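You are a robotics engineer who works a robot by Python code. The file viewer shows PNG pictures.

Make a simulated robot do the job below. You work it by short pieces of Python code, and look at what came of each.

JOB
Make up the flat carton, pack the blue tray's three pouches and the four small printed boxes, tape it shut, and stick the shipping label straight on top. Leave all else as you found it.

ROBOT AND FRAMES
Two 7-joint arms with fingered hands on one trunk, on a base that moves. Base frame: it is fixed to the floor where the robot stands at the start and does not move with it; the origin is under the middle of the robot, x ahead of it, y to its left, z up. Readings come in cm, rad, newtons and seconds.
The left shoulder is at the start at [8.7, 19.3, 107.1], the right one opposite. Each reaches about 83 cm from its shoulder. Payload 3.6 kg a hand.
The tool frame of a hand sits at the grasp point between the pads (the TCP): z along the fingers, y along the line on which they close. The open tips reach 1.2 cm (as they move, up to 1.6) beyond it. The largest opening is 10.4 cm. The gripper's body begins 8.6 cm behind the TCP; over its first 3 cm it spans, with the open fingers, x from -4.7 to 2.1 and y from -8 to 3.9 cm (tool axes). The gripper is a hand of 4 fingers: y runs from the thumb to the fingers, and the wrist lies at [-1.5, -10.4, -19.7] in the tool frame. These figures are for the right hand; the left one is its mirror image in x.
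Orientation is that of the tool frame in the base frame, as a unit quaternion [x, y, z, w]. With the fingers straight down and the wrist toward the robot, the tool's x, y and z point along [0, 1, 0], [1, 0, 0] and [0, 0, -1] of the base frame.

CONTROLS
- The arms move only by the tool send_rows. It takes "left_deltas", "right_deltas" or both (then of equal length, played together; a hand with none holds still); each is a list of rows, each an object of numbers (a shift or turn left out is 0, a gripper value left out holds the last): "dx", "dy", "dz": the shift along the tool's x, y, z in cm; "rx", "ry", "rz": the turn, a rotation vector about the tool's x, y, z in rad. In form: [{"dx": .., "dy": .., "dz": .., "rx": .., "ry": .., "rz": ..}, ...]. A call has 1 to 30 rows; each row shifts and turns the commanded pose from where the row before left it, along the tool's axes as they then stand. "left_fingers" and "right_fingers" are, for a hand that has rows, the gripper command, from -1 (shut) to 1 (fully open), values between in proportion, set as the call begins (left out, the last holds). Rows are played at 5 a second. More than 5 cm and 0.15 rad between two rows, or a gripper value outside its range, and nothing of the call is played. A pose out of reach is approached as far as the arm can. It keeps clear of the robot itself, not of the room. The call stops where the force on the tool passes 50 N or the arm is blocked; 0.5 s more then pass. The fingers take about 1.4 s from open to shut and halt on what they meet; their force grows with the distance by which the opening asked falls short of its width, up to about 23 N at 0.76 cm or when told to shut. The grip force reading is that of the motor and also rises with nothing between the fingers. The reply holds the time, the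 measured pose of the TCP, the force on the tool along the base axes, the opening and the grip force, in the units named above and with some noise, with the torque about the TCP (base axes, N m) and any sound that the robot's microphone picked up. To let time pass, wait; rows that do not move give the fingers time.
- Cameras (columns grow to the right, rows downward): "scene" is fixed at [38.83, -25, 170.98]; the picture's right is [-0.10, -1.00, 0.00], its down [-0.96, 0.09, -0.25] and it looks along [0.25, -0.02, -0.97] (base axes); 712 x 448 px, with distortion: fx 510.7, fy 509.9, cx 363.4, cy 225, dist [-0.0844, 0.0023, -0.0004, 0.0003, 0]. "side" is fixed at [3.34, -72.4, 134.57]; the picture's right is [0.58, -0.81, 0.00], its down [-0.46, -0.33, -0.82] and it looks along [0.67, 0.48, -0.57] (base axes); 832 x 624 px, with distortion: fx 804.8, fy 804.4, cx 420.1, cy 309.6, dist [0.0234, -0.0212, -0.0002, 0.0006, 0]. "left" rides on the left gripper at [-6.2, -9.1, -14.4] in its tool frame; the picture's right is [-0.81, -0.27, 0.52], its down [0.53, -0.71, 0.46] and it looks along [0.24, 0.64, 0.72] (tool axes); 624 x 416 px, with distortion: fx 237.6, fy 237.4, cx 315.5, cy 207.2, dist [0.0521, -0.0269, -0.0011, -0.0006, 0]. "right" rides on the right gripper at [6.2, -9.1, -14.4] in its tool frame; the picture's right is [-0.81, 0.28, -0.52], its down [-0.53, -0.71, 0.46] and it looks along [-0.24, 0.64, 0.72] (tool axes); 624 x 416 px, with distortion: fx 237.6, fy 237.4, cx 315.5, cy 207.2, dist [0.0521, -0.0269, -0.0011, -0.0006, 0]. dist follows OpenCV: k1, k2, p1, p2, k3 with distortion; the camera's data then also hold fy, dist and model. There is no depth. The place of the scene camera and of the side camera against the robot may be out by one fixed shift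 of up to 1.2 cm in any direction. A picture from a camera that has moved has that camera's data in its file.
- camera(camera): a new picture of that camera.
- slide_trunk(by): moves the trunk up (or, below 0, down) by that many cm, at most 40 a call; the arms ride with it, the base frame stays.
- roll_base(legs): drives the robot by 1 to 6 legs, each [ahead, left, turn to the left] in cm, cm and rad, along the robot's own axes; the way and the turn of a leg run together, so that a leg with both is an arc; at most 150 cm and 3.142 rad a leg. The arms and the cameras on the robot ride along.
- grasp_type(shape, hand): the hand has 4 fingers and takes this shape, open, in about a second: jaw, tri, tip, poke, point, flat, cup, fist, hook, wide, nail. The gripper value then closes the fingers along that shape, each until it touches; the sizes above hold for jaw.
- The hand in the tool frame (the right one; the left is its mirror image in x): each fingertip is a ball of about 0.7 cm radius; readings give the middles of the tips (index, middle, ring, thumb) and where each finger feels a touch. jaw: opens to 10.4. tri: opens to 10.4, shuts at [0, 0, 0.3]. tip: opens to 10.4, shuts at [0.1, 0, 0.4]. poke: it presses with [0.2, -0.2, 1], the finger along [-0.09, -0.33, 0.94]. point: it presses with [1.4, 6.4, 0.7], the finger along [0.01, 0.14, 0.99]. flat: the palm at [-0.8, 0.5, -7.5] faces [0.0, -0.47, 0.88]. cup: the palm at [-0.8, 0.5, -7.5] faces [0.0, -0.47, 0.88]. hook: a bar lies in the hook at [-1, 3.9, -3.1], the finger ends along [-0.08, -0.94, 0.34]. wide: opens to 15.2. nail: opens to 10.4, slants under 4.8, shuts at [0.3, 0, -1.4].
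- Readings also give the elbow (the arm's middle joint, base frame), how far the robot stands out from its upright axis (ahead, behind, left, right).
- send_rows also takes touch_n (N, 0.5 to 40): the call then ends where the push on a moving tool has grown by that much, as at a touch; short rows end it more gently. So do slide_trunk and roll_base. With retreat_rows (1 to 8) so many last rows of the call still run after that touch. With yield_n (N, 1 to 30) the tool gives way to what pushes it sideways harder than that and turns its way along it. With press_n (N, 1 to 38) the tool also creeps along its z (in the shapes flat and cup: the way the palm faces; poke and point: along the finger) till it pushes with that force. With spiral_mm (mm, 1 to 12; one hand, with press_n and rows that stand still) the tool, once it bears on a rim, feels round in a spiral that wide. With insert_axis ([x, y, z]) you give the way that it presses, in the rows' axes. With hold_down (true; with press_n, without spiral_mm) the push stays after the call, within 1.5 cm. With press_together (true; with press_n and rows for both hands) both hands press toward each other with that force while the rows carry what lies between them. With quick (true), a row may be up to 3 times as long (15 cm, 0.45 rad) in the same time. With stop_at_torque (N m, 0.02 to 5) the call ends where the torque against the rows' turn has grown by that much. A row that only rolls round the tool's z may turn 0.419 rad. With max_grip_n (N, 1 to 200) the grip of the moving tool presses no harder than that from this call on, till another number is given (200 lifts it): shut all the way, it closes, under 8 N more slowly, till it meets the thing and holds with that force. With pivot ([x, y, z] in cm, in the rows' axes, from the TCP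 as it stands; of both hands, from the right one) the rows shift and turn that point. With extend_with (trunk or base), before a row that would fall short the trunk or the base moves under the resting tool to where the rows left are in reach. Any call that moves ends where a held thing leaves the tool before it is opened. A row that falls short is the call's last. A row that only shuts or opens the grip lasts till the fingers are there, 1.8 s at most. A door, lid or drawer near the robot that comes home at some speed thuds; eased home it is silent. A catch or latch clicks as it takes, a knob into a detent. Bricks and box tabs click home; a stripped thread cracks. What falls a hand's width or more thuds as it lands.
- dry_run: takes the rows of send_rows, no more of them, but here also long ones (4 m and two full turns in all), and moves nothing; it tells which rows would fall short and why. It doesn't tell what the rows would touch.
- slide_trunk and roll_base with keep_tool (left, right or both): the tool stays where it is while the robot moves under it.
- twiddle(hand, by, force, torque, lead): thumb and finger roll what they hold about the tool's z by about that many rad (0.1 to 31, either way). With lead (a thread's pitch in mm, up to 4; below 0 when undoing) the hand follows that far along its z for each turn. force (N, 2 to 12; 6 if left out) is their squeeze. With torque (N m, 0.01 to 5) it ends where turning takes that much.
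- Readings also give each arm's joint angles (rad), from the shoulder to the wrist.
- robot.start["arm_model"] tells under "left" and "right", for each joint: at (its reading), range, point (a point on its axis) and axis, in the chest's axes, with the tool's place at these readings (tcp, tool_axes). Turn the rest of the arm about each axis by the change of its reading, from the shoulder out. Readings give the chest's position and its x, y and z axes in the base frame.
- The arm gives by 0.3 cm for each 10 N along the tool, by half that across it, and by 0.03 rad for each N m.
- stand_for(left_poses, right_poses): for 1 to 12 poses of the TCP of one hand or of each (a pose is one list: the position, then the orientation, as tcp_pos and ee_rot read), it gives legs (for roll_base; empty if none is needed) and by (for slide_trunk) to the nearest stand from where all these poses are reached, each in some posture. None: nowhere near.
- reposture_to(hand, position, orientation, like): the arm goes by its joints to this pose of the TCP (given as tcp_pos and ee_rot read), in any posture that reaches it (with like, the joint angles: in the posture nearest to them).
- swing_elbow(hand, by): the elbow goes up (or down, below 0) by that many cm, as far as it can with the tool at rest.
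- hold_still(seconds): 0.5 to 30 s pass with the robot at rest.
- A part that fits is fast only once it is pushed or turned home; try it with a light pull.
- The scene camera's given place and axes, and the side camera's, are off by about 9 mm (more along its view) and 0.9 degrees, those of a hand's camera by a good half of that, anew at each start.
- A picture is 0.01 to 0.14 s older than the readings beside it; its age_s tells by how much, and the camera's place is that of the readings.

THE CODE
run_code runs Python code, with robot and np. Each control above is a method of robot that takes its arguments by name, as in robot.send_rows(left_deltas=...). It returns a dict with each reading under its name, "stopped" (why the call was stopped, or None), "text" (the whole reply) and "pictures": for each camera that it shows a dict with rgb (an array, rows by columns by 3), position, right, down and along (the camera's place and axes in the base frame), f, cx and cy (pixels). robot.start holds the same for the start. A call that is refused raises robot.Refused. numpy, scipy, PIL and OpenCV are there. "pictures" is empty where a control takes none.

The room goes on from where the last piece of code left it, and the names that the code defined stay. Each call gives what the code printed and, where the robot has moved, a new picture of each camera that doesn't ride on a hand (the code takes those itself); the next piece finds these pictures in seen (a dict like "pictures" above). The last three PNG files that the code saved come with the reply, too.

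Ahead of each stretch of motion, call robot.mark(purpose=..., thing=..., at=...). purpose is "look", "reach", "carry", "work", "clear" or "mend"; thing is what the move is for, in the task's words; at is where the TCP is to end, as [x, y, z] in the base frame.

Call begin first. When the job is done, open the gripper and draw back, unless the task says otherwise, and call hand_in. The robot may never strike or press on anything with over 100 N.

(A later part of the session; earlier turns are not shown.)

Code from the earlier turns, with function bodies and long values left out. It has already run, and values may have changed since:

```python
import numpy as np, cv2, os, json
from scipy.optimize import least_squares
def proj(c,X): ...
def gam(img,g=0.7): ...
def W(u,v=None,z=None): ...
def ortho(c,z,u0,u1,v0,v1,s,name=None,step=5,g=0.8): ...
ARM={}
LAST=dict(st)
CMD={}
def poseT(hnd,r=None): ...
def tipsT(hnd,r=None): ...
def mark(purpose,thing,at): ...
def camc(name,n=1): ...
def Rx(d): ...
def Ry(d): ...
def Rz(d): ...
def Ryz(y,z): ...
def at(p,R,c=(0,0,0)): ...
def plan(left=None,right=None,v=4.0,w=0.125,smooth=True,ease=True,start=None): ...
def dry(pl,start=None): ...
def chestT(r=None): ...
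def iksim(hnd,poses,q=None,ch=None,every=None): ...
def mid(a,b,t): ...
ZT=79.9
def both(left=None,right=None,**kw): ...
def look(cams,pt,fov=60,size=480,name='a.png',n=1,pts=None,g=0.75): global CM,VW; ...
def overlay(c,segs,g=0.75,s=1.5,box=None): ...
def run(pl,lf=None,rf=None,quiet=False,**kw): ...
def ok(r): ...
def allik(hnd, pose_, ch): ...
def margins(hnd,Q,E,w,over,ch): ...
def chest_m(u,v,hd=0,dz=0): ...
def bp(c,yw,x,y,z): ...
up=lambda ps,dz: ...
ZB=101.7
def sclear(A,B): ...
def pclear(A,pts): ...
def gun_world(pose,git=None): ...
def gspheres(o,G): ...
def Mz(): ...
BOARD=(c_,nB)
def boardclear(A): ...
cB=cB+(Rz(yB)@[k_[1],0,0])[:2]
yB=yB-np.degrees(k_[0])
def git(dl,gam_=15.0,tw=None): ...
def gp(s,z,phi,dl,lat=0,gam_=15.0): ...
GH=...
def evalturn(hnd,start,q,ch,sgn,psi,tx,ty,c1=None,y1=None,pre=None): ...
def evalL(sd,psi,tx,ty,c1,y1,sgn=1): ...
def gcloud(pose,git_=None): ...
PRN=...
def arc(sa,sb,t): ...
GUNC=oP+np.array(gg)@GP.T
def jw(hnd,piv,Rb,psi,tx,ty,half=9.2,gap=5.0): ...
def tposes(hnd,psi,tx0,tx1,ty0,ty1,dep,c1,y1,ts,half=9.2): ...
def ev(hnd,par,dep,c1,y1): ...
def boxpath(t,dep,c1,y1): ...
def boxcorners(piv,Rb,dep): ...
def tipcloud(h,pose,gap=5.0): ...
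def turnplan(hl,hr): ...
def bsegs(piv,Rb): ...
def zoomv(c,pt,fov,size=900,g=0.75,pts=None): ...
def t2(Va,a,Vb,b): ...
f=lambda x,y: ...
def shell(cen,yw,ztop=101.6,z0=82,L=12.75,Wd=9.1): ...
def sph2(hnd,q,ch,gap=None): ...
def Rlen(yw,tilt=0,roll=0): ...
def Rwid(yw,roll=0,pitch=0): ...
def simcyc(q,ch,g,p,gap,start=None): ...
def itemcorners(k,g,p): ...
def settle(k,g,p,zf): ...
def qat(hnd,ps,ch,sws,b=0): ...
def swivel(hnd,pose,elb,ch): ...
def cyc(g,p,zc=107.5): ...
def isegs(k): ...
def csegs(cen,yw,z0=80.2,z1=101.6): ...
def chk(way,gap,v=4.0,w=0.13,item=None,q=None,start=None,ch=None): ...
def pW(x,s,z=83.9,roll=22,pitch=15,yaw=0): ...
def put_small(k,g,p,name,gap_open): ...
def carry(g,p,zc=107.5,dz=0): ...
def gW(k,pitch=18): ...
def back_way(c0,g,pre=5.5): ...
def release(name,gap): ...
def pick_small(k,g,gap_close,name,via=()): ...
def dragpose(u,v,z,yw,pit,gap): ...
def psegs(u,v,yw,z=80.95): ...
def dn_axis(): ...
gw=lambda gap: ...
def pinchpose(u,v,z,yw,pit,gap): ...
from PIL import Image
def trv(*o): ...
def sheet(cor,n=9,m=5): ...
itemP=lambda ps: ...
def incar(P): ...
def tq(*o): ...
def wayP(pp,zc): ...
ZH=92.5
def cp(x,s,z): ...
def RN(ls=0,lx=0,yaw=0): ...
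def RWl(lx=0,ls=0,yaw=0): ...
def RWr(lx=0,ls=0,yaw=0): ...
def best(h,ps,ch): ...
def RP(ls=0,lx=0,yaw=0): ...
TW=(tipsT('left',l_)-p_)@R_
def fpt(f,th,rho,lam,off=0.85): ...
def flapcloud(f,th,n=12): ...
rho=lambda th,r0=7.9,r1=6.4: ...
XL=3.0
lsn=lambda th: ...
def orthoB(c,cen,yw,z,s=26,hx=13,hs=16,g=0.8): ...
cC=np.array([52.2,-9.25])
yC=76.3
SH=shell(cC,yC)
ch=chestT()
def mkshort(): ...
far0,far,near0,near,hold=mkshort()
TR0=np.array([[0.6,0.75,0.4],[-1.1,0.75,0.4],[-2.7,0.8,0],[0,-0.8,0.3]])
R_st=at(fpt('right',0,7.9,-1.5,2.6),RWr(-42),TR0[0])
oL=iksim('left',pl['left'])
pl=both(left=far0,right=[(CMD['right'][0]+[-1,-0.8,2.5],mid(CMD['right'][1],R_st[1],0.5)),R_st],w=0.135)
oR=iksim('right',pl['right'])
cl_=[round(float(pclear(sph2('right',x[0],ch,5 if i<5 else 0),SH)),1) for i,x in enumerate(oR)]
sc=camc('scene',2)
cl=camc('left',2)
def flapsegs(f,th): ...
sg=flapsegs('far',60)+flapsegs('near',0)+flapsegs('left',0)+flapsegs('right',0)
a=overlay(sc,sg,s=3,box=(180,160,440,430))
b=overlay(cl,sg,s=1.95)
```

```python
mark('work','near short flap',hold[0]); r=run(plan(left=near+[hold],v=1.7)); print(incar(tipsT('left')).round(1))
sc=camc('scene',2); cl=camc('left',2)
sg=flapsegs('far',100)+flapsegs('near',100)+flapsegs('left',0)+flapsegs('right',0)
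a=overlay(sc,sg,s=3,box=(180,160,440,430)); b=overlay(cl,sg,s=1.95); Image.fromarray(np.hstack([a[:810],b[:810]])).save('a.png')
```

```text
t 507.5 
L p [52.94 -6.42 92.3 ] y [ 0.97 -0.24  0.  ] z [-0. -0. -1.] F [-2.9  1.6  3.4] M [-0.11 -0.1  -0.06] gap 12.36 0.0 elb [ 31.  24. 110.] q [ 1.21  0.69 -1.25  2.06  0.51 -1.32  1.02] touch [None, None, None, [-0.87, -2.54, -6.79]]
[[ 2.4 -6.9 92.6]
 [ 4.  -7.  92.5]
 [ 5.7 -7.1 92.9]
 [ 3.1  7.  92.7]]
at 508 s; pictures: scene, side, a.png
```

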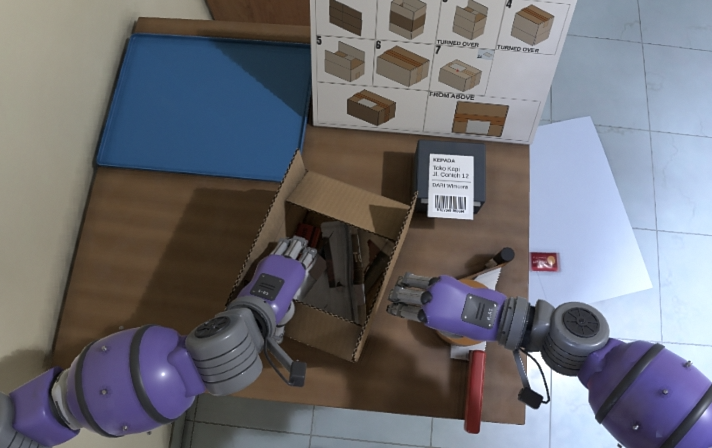

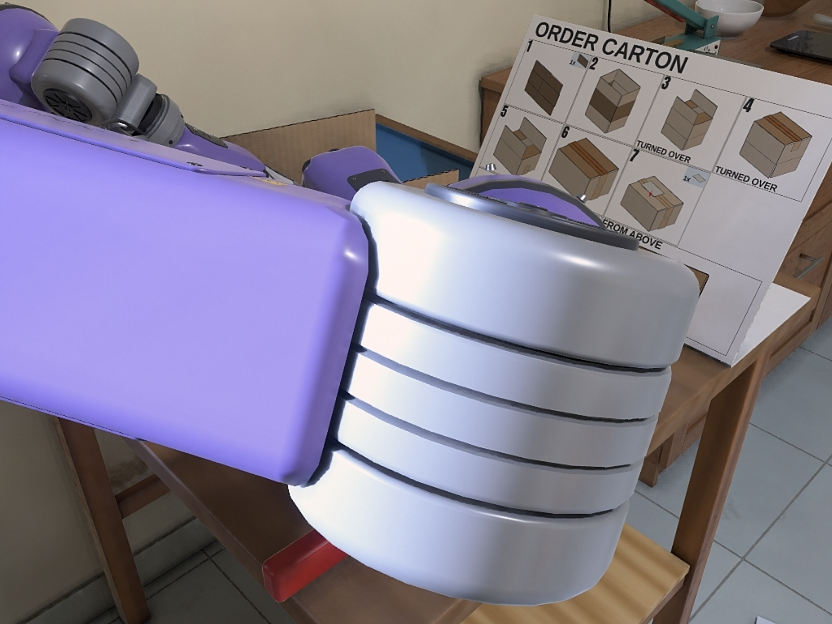

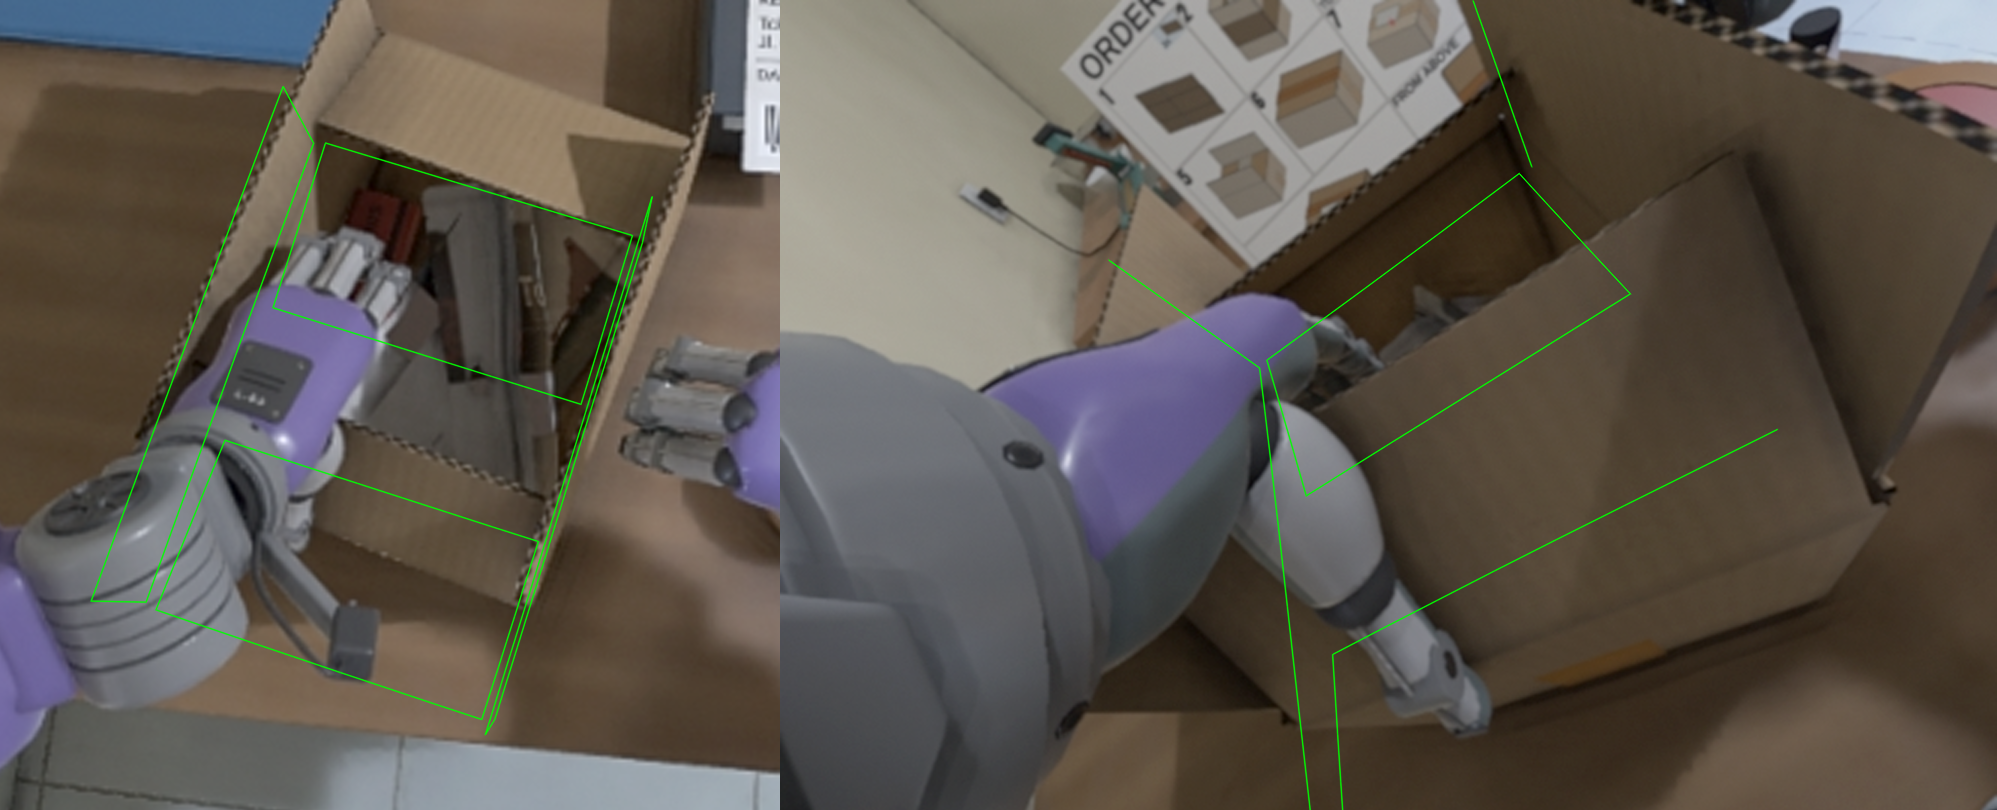

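```python
c3=np.array([58.4,-11.4]); y3=71.5; cr=camc('right',2)
Image.fromarray(np.hstack([orthoB(sc,c3,y3,101.6,g=0.6),orthoB(sc,c3,y3,92.6,g=0.6)])).save('a.png')
ortho(sc,87.2,60,90,-45,-10,22,'b.png')
Image.fromarray(overlay(cr,csegs(c3,y3),s=2.4)).save('c.png')
```

```text
at 508 s; pictures: a.png, b.png, c.png
```

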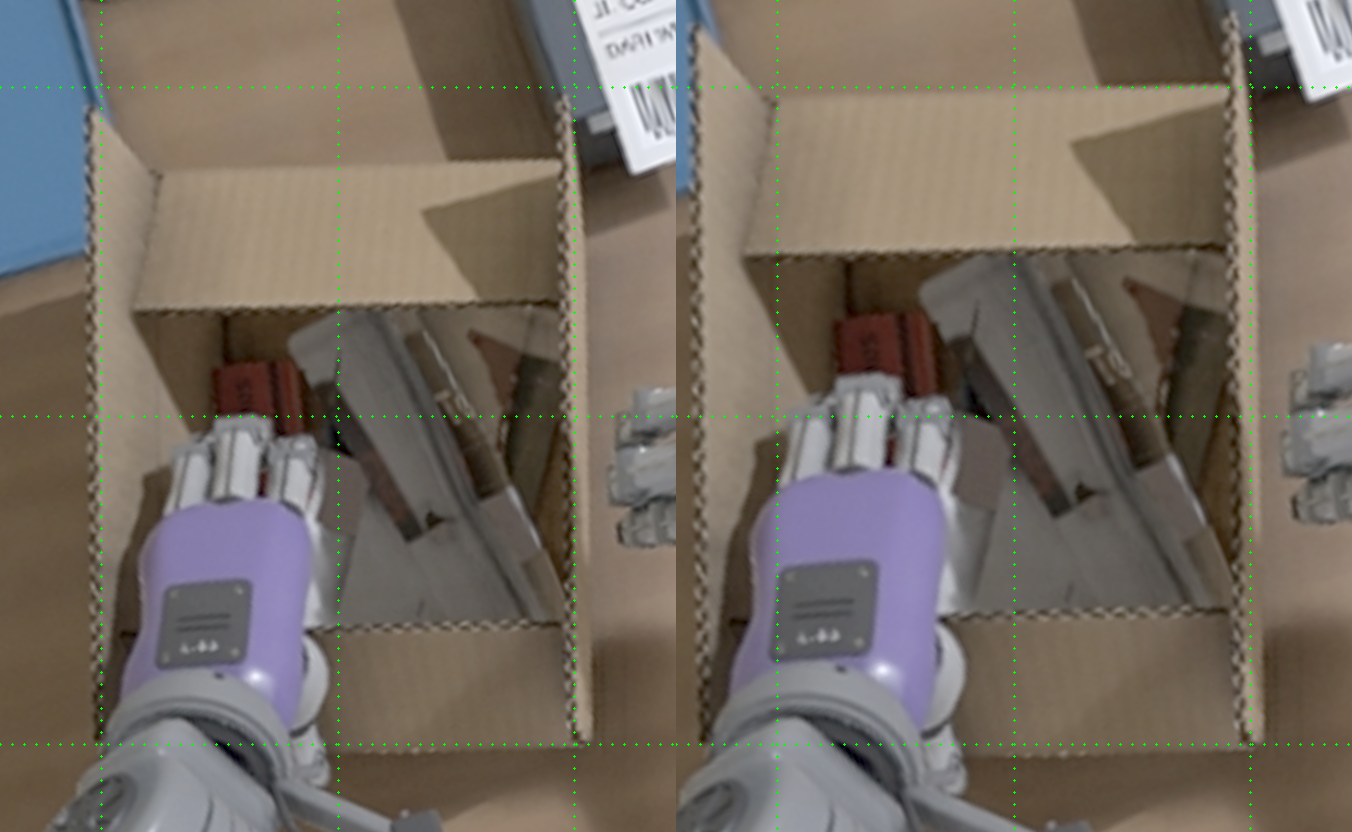

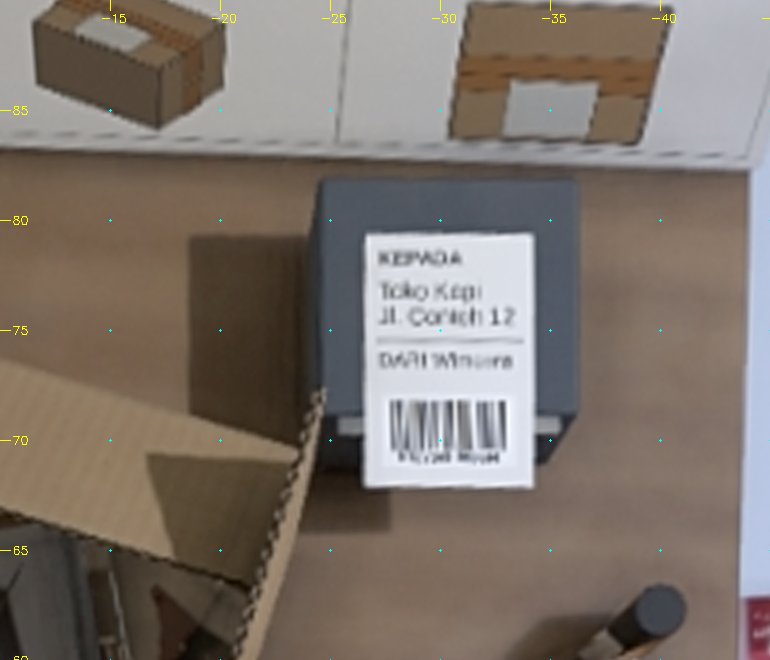

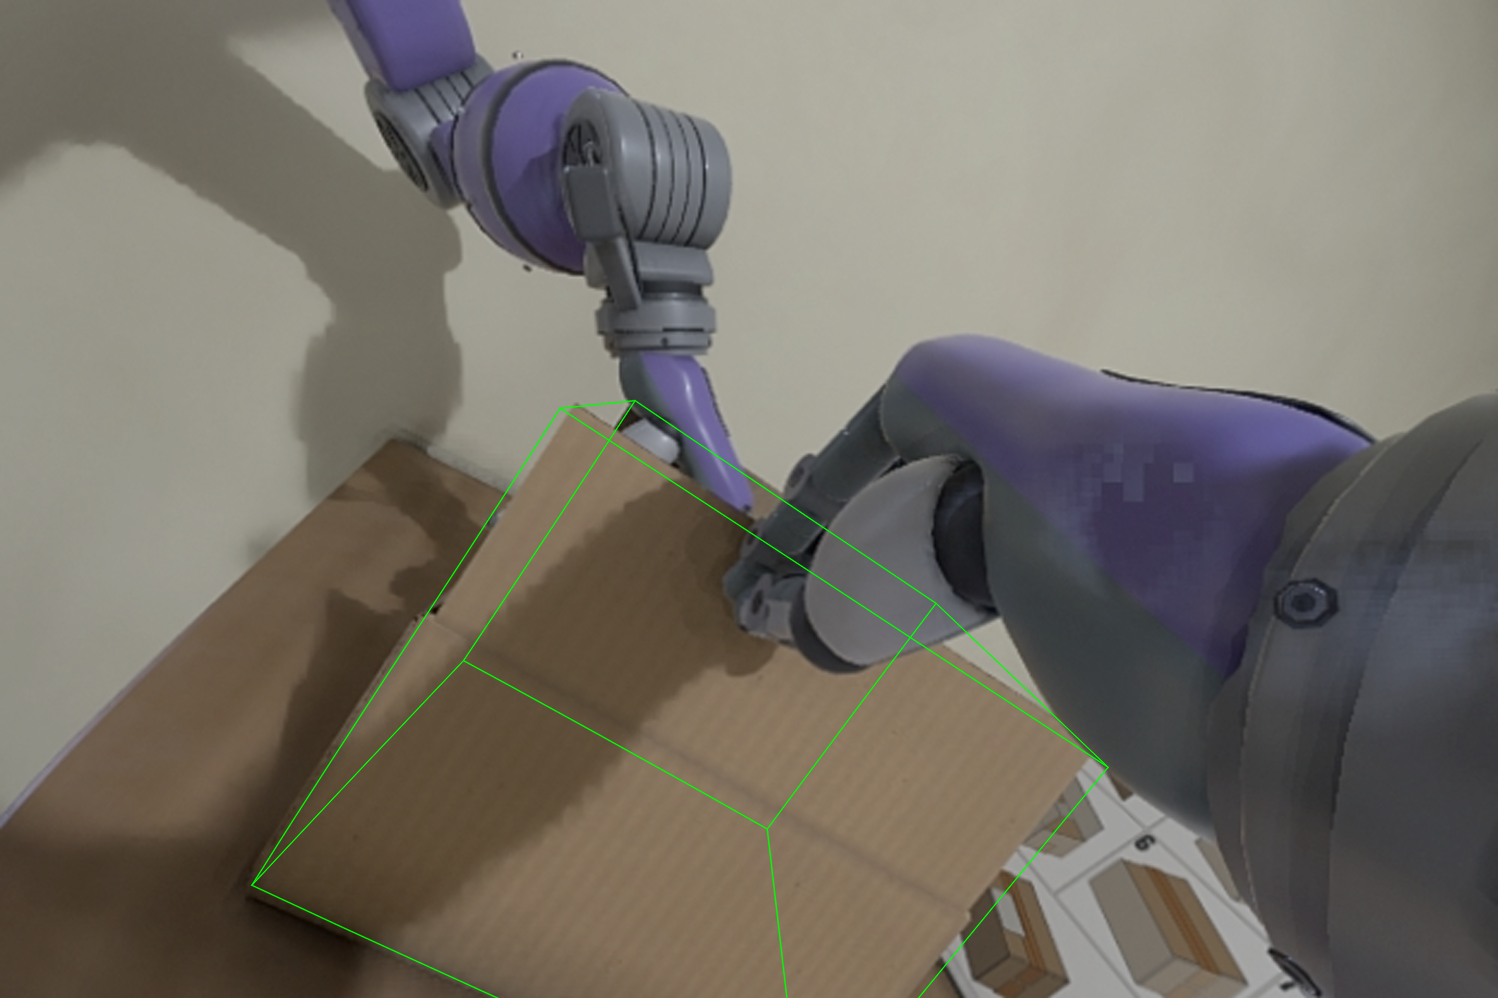

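```python
print(BOARD, PRN.min(0), PRN.max(0), GH.shape)
cB_old,yB_old,ZB_old=cB.copy(),yB,ZB
def tapechk(c,y,S_,zs=-6,phi=-48):
    global cB,yB,ZB
    cB,yB,ZB=np.array(c,float),y,92.8; ch=chest_m(*S_); out=[]
    for k in [(-14.6,zs,phi,-10),(-14.15,zs,phi,-17.5),(-13.9,0.5,-38,-6)]:
        ps=gp(*k); o,G=gun_world(ps,git(k[3])); A=gspheres(o,G); Gc=gcloud(ps,git(k[3]))
        Q,E,w,ov=allik('right',ps,ch); m=margins('right',Q,E,w,ov,ch); i=m[:,1].argmax(); j=m[:,0].argmax(); H=sph2('right',Q[i,1],ch,1.5)
        out.append('p%s m%.2f/%.2f board g%.1f h%.1f prn g%.1f h%.1f tab %.1f'%(ps[0].round(0),m[j,0],m[i,1],boardclear(Gc),boardclear(H),pclear(Gc,PRN),pclear(H,PRN),Gc[:,2].min()-ZT))
    print(c,y,S_,phi); [print('   ',x) for x in out]
for c,y in (((52.2,-9.25),76.3),((51,-8),80)):
    for phi in(-48,-40):
        tapechk(c,y,(15,-16,13,-5),phi=phi)
cB,yB,ZB=cB_old,yB_old,ZB_old
```

```text
(array([ 91.53, -28.61,  89.55]), array([-0.87,  0.01,  0.49])) [ 68. -37.  81.] [ 83.  -23.   87.2] (107, 3)
(52.2, -9.25) 76.3 (15, -16, 13, -5) -48
    p[ 84. -17.  98.] m1.05/1.15 board g6.1 h7.6 prn g3.9 h7.1 tab 4.0
    p[ 83. -17.  98.] m1.00/1.12 board g6.5 h8.0 prn g4.0 h6.9 tab 4.0
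    p[ 81. -16. 108.] m1.24/1.31 board g11.4 h14.9 prn g7.6 h17.0 tab 12.2
(52.2, -9.25) 76.3 (15, -16, 13, -5) -40
    p[ 82. -16. 100.] m1.17/1.23 board g7.3 h10.3 prn g4.2 h9.7 tab 5.7
    p[ 82. -16. 100.] m1.11/1.22 board g7.7 h10.7 prn g4.3 h9.5 tab 5.7
    p[ 81. -16. 108.] m1.24/1.31 board g11.4 h14.9 prn g7.6 h17.0 tab 12.2
(51, -8) 80 (15, -16, 13, -5) -48
    p[ 83. -13.  98.] m1.02/1.08 board g6.9 h7.9 prn g7.1 h7.4 tab 4.0
    p[ 82. -13.  98.] m0.98/1.05 board g7.3 h8.4 prn g7.2 h7.3 tab 4.0
    p[ 80. -13. 108.] m1.22/1.25 board g12.3 h15.2 prn g9.8 h17.2 tab 12.2
(51, -8) 80 (15, -16, 13, -5) -40
    p[ 81. -13. 100.] m1.12/1.18 board g8.1 h10.6 prn g7.3 h10.0 tab 5.7
    p[ 81. -13. 100.] m1.08/1.16 board g8.5 h11.0 prn g7.4 h9.8 tab 5.7
    p[ 80. -13. 108.] m1.22/1.25 board g12.3 h15.2 prn g9.8 h17.2 tab 12.2
at 508 s; pictures: none, as the robot has not moved
```

```python
cN=np.array([58.2,-11.15]); yN=72.7; cT=np.array([53.0,-9.4]); yT=76.0
def withbox(c,y,f):
    global cC,yC
    c0,y0=cC,yC; cC,yC=np.array(c,float),y
    try: return f()
    finally: cC,yC=c0,y0
def boxall(fa):
    return np.vstack([flapcloud(k,a,18) for k,a in fa.items()]+[shell(cC,yC,92.5,81)])
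def hookR(x,z,ls,lx,gap,d=0.0):
    h=gap/2+0.75; R=RWr(lx,ls,0); ti=np.array([0.6,h,0.38]); tt=np.array([0,-h,0.28]); e=(R@(ti-tt))@Rz(yC); R=Rz(-np.degrees(np.arctan2(e[1],e[0])))@R
    return at(cp(x,-12.75-0.7-d,z),R,(ti+tt)/2)
ch=chestT(); CN=withbox(cN,yN,lambda:boxall({'far':55,'near':20,'left':0,'right':0}))
for ls,lx in((0,0),(-8,0),(-8,5),(-12,0),(5,8)):
    ps=withbox(cN,yN,lambda:hookR(0,90.8,ls,lx,7,1.0)); Q,E,w,ov=allik('right',ps,ch); m=margins('right',Q,E,w,ov,ch); i=m[:,1].argmax(); H=sph2('right',Q[i,1],ch,7)
    print(ls,lx,ps[0].round(1),'m %.2f'%m[i,1],Q[i,1].round(2),'carton',[round(float(pclear(H[k:k+1],CN)),1) for k in range(4,21)],'prn %.1f'%pclear(H,PRN))
```

```text
0 0 [ 72.3 -15.6  91.1] m 0.10 [ 1.56 -0.24  1.06  0.35  2.72  1.24  1.74] carton [5.1, 5.7, 5.6, 6.0, 7.4, 10.5, 1.6, 4.1, 1.8, 3.4, 1.6, 4.4, 1.3, 1.5, 1.0, 1.0, 4.4] prn 4.5
-8 0 [ 72.3 -15.6  91.1] m -2.49 [ 1.6  -0.15  1.02  0.2   2.8   1.29  1.84] carton [5.6, 6.3, 6.6, 7.2, 8.8, 12.3, 1.3, 3.0, 3.0, 3.1, 1.2, 3.0, 0.9, 0.4, -0.2, 0.0, 2.4] prn 4.9
-8 5 [ 72.3 -15.5  91.1] m -3.09 [ 1.61 -0.17  1.02  0.2   2.69  1.31  1.9 ] carton [6.1, 6.7, 6.8, 7.3, 8.9, 12.3, 1.8, 3.3, 3.8, 2.9, 0.7, 2.5, 1.1, 0.7, 0.3, 0.3, 1.9] prn 5.4
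-12 0 [ 72.3 -15.6  91.1] m -3.76 [ 1.6  -0.14  1.01  0.2   2.82  1.35  1.87] carton [5.8, 6.5, 6.8, 7.4, 9.0, 12.5, 1.0, 2.4, 3.6, 2.9, 1.0, 2.3, 0.7, -0.2, 0.9, 0.8, 1.3] prn 5.5
5 8 [ 72.3 -15.5  91.2] m 0.35 [ 1.46 -0.04 -0.5   0.47 -2.33  1.2   2.12] carton [6.0, 6.2, 5.4, 5.7, 7.0, 10.1, 3.0, 4.7, 2.9, 3.0, 0.8, 3.9, 1.7, 2.5, 1.1, 1.2, 4.4] prn 5.0
at 508 s; pictures: none, as the robot has not moved
```

```python
TR0=(tipsT('right')-poseT('right')[0])@poseT('right')[1]; print(TR0.round(2))
def hookR(x,z,yaw,lx,ls,d=0.0):
    R=Rz(yC)@Rz(yaw)@Rx(-ls)@Ry(lx)@Ryz([1,0,0],[0,0,-1]); k=np.argmax((TR0@R.T)@Rz(yC)[:,1])
    return at(cp(x,-12.75-0.7-d,z),R,TR0[k])
CT=withbox(cT,yT,lambda:boxall({'far':55,'near':20,'left':0,'right':0}))
LH=withbox(cT,yT,mkshort); oLh=iksim('left',LH[3][2:]+[LH[4]])
for yaw,lx,ls in((-25,0,0),(-40,0,0),(-40,8,0),(-55,8,0),(-25,0,8),(-40,5,5)):
    out=[]
    for c,y,CC,d in((cN,yN,CN,1.2),(cT,yT,CT,0)):
        ps=withbox(c,y,lambda:hookR(0.5,91.0,yaw,lx,ls,d)); Q,E,w,ov=allik('right',ps,ch); m=margins('right',Q,E,w,ov,ch); i=m[:,1].argmax(); H=sph2('right',Q[i,1],ch,0)
        out.append('m %.2f %s carton %s prn %.1f'%(m[i,1],Q[i,1].round(1),[round(float(pclear(H[k:k+1],CC)),1) for k in range(10,18)],pclear(H,PRN)))
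    print(yaw,lx,ls,'\n  ',out[0],'\n  ',out[1],'LR',[round(float(sclear(sph2('left',x[0],ch,12.4),H)),1) for x in oLh])
```

```text
[[ 0.58  0.56  0.37]
 [-0.97  0.36  0.36]
 [-2.67  0.45 -0.05]
 [-0.11  0.05  0.14]]
-25 0 0 
   m 0.40 [ 1.3  0.  -0.4  0.9 -2.5  1.2  2.6] carton [0.9, 3.5, 3.1, 4.0, 2.8, 5.5, 1.0, 1.7] prn 5.6 
   m 0.31 [ 1.1  0.1 -0.4  1.3 -2.5  1.3  2.7] carton [0.7, 3.1, 3.1, 3.3, 1.9, 4.4, 0.3, 1.6] prn 9.6 LR [5.0, 5.2, 5.1, 4.0, 4.5]
-40 0 0 
   m 0.18 [ 1.9  0.3 -2.1  1.  -1.5  0.5 -2.8] carton [1.1, 3.2, 4.9, 3.9, 3.3, 5.7, 0.4, 2.2] prn 6.1 
   m 0.54 [ 1.8  0.4 -2.   1.4 -2.   0.6 -2.5] carton [1.0, 2.9, 4.9, 3.3, 2.3, 4.5, -0.2, 1.5] prn 9.9 LR [2.3, 2.9, 3.1, 3.1, 4.1]
-40 8 0 
   m 0.09 [ 1.3 -0.  -0.4  0.8 -2.7  1.2  2.9] carton [2.7, 4.5, 7.0, 4.2, 3.4, 5.8, 1.1, 3.3] prn 6.5 
   m 0.33 [ 1.9  0.2 -2.1  1.2 -1.6  0.6 -2.7] carton [2.7, 4.1, 7.0, 3.5, 2.3, 4.7, 0.4, 2.6] prn 9.8 LR [1.3, 2.0, 2.8, 2.9, 4.1]
-55 8 0 
   m 0.45 [ 1.8  0.2 -2.   0.9 -1.6  0.7 -2.6] carton [3.1, 4.2, 7.1, 4.2, 3.9, 5.8, 0.7, 2.8] prn 6.2 
   m 0.71 [ 1.8  0.3 -1.8  1.3 -2.   0.9 -2.3] carton [3.1, 3.9, 7.1, 3.5, 2.8, 4.6, 0.1, 2.1] prn 8.8 LR [-0.6, 0.6, 1.1, 1.3, 3.0]
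-25 0 8 
   m 0.31 [ 1.2  0.1 -0.5  1.  -2.5  1.1  2.7] carton [1.4, 3.6, 3.0, 3.6, 2.4, 5.2, 0.7, 2.1] prn 5.6 
   m 0.29 [ 2.   0.3 -2.3  1.4 -1.8  0.3 -2.7] carton [1.4, 3.5, 3.0, 3.0, 1.6, 4.1, 0.1, 1.6] prn 9.7 LR [4.0, 4.4, 3.7, 2.7, 3.6]
-40 5 5 
   m 0.19 [ 1.9  0.2 -2.   1.  -1.6  0.6 -2.8] carton [2.8, 4.3, 6.2, 3.9, 3.2, 5.6, 0.7, 2.6] prn 6.4 
   m 0.52 [ 1.9  0.3 -2.   1.3 -1.9  0.7 -2.5] carton [2.8, 3.8, 6.4, 3.3, 2.2, 4.5, 0.0, 1.9] prn 10.0 LR [0.6, 1.5, 1.4, 1.6, 2.8]
at 508 s; pictures: none, as the robot has not moved
```

```python
def hookway(x,yaw,lx,ls,z=91.0):
    a=withbox(cN,yN,lambda:hookR(x,z,yaw,lx,ls,1.2)); b=withbox(cT,yT,lambda:hookR(x,z,yaw,lx,ls,0)); c0=CMD['right']
    m1=(withbox(cN,yN,lambda:cp(-12.5,-8,103.5)),mid(c0[1],a[1],0.55)); m2=(withbox(cN,yN,lambda:cp(-6,-15.3,101)),mid(c0[1],a[1],0.95))
    return [m1,m2,up(a,4),a],b
for x,yaw,lx,ls in((0,0,0,8),(0,-10,0,5),(0,-15,-5,5),(-1,0,-5,10),(0,-20,0,0),(0,-12,0,10)):
    w1,b=hookway(x,yaw,lx,ls); pl=plan(right=w1); o=iksim('right',pl['right']); Q=np.array([k[0] for k in o]); rg=ARM['right']['rng']; mm=np.minimum(Q-rg[:,0],rg[:,1]-Q)
    o2=iksim('right',plan(right=[b],start={'right':w1[-1]})['right'],Q[-1]); H=sph2('right',o2[-1][0],ch,0)
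    print(x,yaw,lx,ls,'err %.1f m %.2f j%d'%(max(k[1] for k in o),mm.min(),mm.min(0).argmin()+1),Q[-1].round(1),o2[-1][0].round(1),'cl %.1f'%min(pclear(sph2('right',q_,ch,0),CN) for q_ in Q),[round(float(pclear(H[k:k+1],CT)),1) for k in range(10,18)],'LR',[round(float(sclear(sph2('left',x_[0],ch,12.4),H)),1) for x_ in oLh])
```

```text
0 0 0 8 err 0.0 m 0.32 j3 [ 1.8  0.2 -2.2  0.7 -0.5  0.7  1.9] [ 2.   0.3 -2.3  1.1 -0.6  0.4  2.1] cl 0.8 [0.7, 3.1, 1.2, 2.7, 0.9, 3.3, 1.2, 0.6] LR [6.9, 5.6, 4.5, 3.2, 3.3]
0 -10 0 5 err 0.0 m 0.28 j3 [ 1.9  0.2 -2.2  0.8 -0.6  0.6  2.2] [ 2.   0.3 -2.3  1.2 -0.8  0.4  2.4] cl 0.8 [0.6, 3.0, 1.5, 3.0, 1.3, 3.8, 0.8, 0.9] LR [7.1, 6.2, 5.0, 3.8, 3.8]
0 -15 -5 5 err 0.0 m 0.25 j3 [ 1.9  0.3 -2.2  0.9 -0.6  0.4  2.2] [ 2.   0.3 -2.3  1.3 -0.7  0.2  2.5] cl -0.4 [-0.5, 2.0, 0.6, 3.0, 1.6, 4.0, 0.2, 0.3] LR [7.1, 6.2, 5.1, 3.8, 3.9]
-1 0 -5 10 err 0.0 m 0.34 j3 [ 1.8  0.3 -2.2  0.8 -0.4  0.6  1.7] [ 2.   0.4 -2.3  1.2 -0.5  0.3  1.9] cl -0.8 [-0.7, 1.2, 1.4, 2.6, 1.0, 3.4, 0.8, -1.1] LR [7.0, 5.8, 4.6, 3.4, 3.1]
0 -20 0 0 err 0.0 m 0.25 j3 [ 1.9  0.2 -2.2  0.8 -0.6  0.5  2.4] [ 2.   0.3 -2.3  1.2 -0.8  0.3  2.7] cl 0.5 [0.4, 2.7, 2.4, 3.3, 1.7, 4.3, 0.5, 1.0] LR [6.3, 6.4, 5.5, 4.5, 4.5]
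0 -12 0 10 err 0.0 m 0.22 j3 [ 1.9  0.2 -2.2  0.9 -0.8  0.4  2.4] [ 2.1  0.2 -2.4  1.3 -1.   0.2  2.8] cl 0.8 [0.8, 3.0, 1.0, 2.7, 1.2, 3.7, 0.5, 1.0] LR [6.1, 5.3, 4.1, 3.1, 3.3]
at 508 s; pictures: none, as the robot has not moved
```

```python
w1,b=hookway(0,-6,2,6); Lw=withbox(cT,yT,lambda:at(fpt('near',14,7.9,2.0),RP(6),TW[3]))
pl=both(left=[((CMD['left'][0]+Lw[0])/2+[0,0,1.2],mid(CMD['left'][1],Lw[1],0.5)),Lw],right=w1,v=3.2)
oL=iksim('left',pl['left']); oR=iksim('right',pl['right'])
print(len(oR),min(pclear(sph2('right',x[0],ch,0),CN) for x in oR),min(sclear(sph2('left',a_[0],ch,12.4),sph2('right',b_[0],ch,0)) for a_,b_ in zip(oL,oR)),min(pclear(sph2('right',x[0],ch,0),PRN) for x in oR),oL[-1][0].round(2))
r=dry(pl); assert 'every row is in reach' in r['text']
mark('mend','carton',b[0]); ok(run(pl))
sc=camc('scene',2); Image.fromarray(np.hstack([orthoB(sc,cN,yN,92.6,g=0.6,hs=18),cv2.resize(gam(camc('right')['rgb'],0.7),(1300,936))])).save('a.png')
```

```text
13 0.8108438938201898 10.59513286081469 4.999527138429381 [ 1.29  0.75 -1.18  2.36  0.54 -1.53  1.12]
every row is in reach
t 510.2 stopped: stopped in row 11 (right hand): the force on the tool passed its limit at 56 N (the readings are from after th
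L p [ 49.17  -6.32 100.68] y [ 0.97 -0.24  0.1 ] z [ 0.1  -0.02 -0.99] F [-1.2  0.   0.3] M [-0.02  0.01  0.02] gap 12.35 0.2 elb [ 31.  25. 113.] q [ 1.29  0.75 -1.18  2.36  0.54 -1.53  1.12] touch 
R p [ 72.61 -19.57 102.61] y [ 0.4   0.91 -0.  ] z [ 0.11 -0.05 -0.99] F [0.7 0.2 3.6] M [-0.02 -0.04 -0.02] gap 0.01 13.3 elb [ 42. -40. 131.] q [ 2.14  0.33 -2.28  0.99 -0.52  0.68  2.15] touch 
  > stops so far: 1, the hardest at 56 N
Traceback (most recent call last):
  File "code314", line 7, in <module>
    mark('mend','carton',b[0]); ok(run(pl))
                                ~~^^^^^^^^^
  File "code48", line 20, in ok
    if r['bad']: raise RuntimeError('call ended short')
                 ^^^^^^^^^^^^^^^^^^^^^^^^^^^^^^^^^^^^^^
RuntimeError: call ended short
at 510 s; hardest force stop 56 N; pictures: scene, side
```

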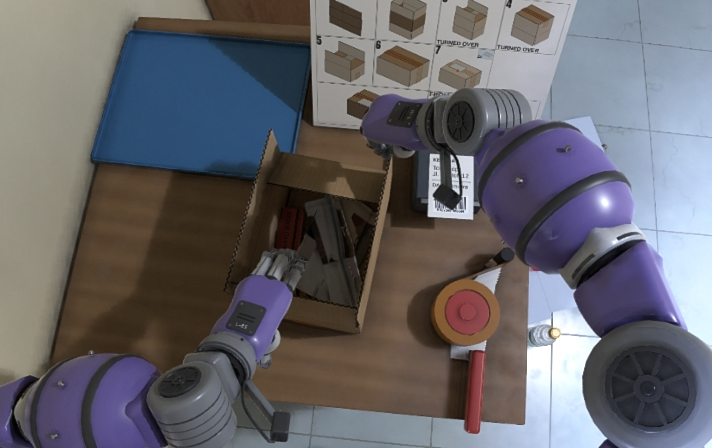

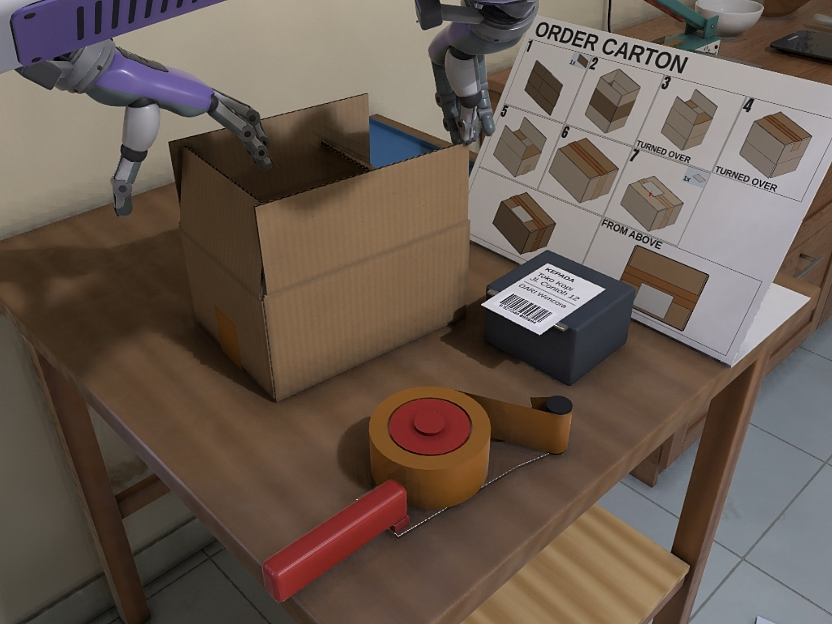

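```python
print(LAST['text'][:600]); print(tipsT('right'))
sc=camc('scene',3); sd=camc('side',3); cr=camc('right',2); cl=camc('left',2)
ortho(sc,80.8,34,110,-46,40,12,'a.png')
look([sd,cr,cl],[68,-17,98],fov=[24,90,60],size=660,name='b.png')
Image.fromarray(cv2.resize(gam(sd['rgb'],0.75)[40:440,100:560],None,fx=3,fy=3,interpolation=cv2.INTER_CUBIC)).save('c.png')
```

```text
clock: 510.2
left_tcp_pos: [47.62, -13.77, 100.68]
left_ee_rot: [0.831, 0.554, 0.03, 0.043]
left_force: [-1.2, 0.2, 0.3]
left_moment: [-0.02, 0.01, 0.02]
left_finger_gap: 12.35
left_grasp_force: 0.2
left_shape: wide
left_fingertips: [[-0.53, 6.81, -0.27], [1.08, 6.95, -0.21], [2.76, 7.07, -0.64], [0.05, -6.98, -0.4]]
left_joint angles: [1.293, 0.75, -1.178, 2.361, 0.538, -1.531, 1.122]
left_elbow: [34.73, 20.34, 112.57]
right_tcp_pos: [68.76, -30.45, 102.61]
right_ee_rot: [0.28, 0.958, -0.018, 0.056]
right_force: [0.7, 0.1, 3.6]
right_moment: [-0.03, -0.04, -0.02]
right_finger_gap: 0.01
right_
[[ 72.5  -19.01 102.2 ]
 [ 73.67 -19.65 102.37]
 [ 75.11 -20.65 102.88]
 [ 72.74 -19.58 102.48]]
at 510 s; pictures: a.png, b.png, c.png
```

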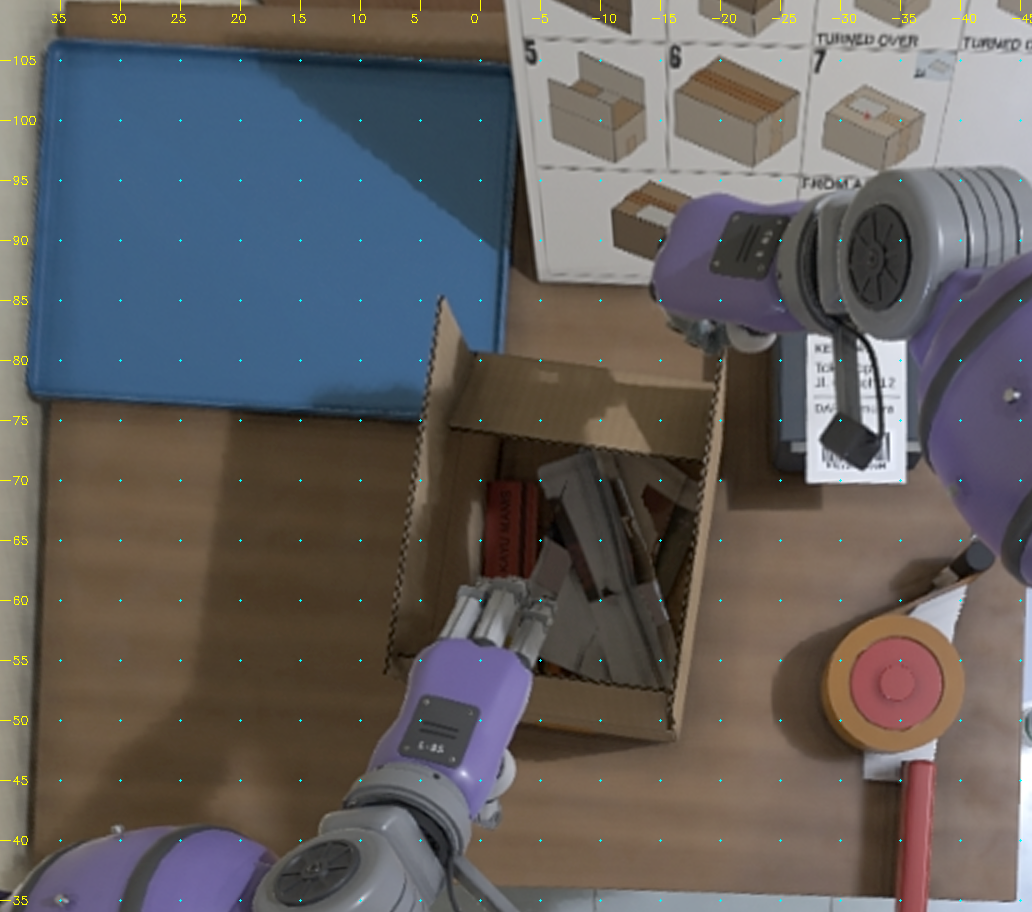

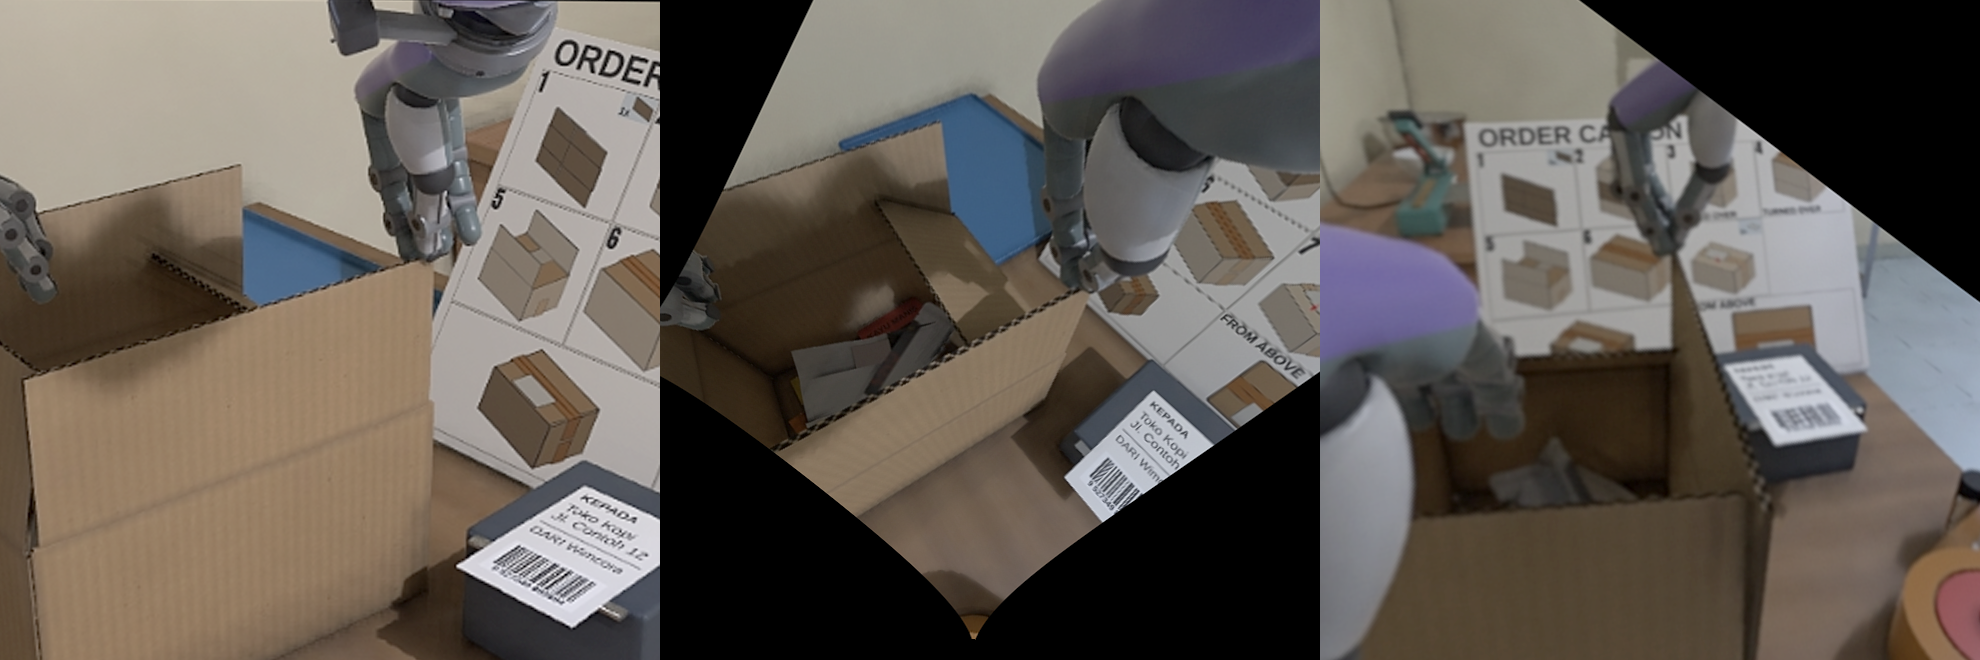

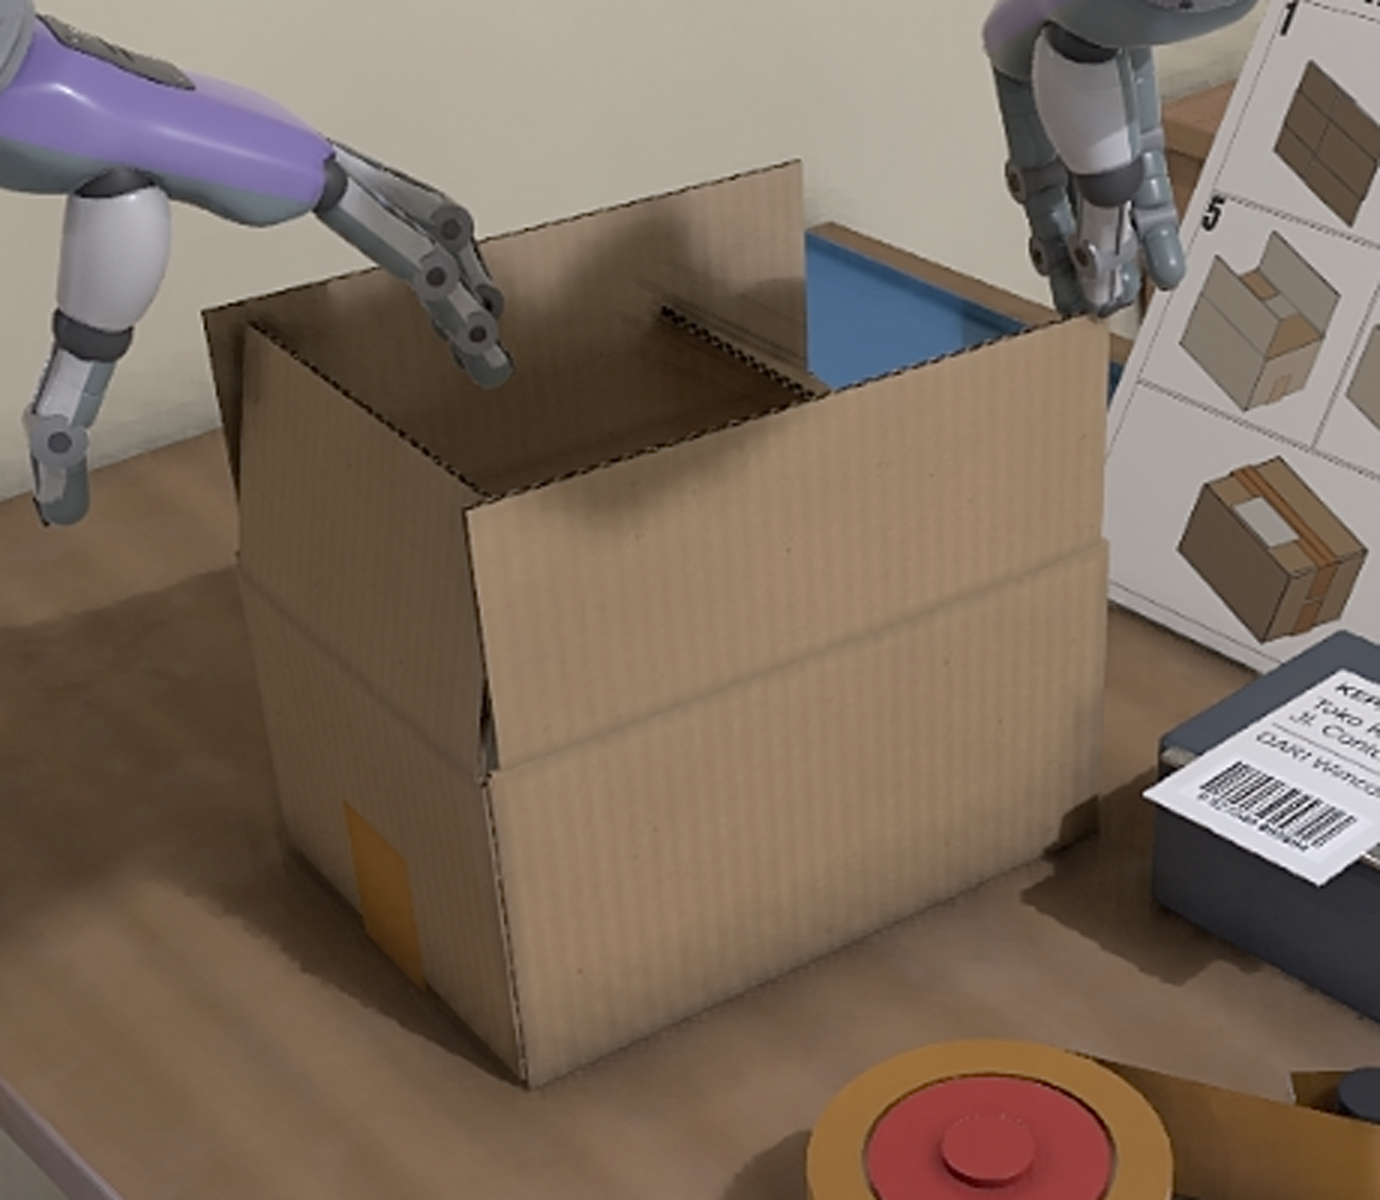

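```python
def sp(x,y): return (100+x/3,40+y/3)
obs=[(sd,sp(527,1087),(-9.2,12.8,79.95)),(sd,sp(1097,830),(-9.2,-12.8,79.95)),(sd,sp(487,778),(-9.2,12.75,92.5)),(sd,sp(1108,540),(-9.2,-12.7,92.5)),(sd,sp(237,555),(9.2,12.75,92.5))]
def fitbox(obs,c0,y0):
    s=least_squares(lambda x:np.concatenate([proj(c,W(bp(x[:2],x[2],*p)))[0]-uv for c,uv,p in obs]),np.r_[c0,y0]); print(s.x.round(2),np.abs(s.fun).reshape(-1,2).max(1).round(1)); return s.x[:2],s.x[2]
cN,yN=fitbox(obs,[62,-8.6],82)
def allsegs(fa): return sum([flapsegs(k,a) for k,a in fa.items()],[])+csegs(cC,yC,80,92.5)
sg=withbox(cN,yN,lambda:allsegs({'far':55,'near':15,'left':0,'right':0}))
Image.fromarray(np.hstack([orthoB(sc,cN,yN,92.6,g=0.6),overlay(sd,sg,s=2.08,box=(100,40,560,440))])).save('a.png')
```

```text
[62.25 -8.98 81.91] [0.4 2.3 0.8 0.3 0.3]
at 510 s; pictures: a.png
```

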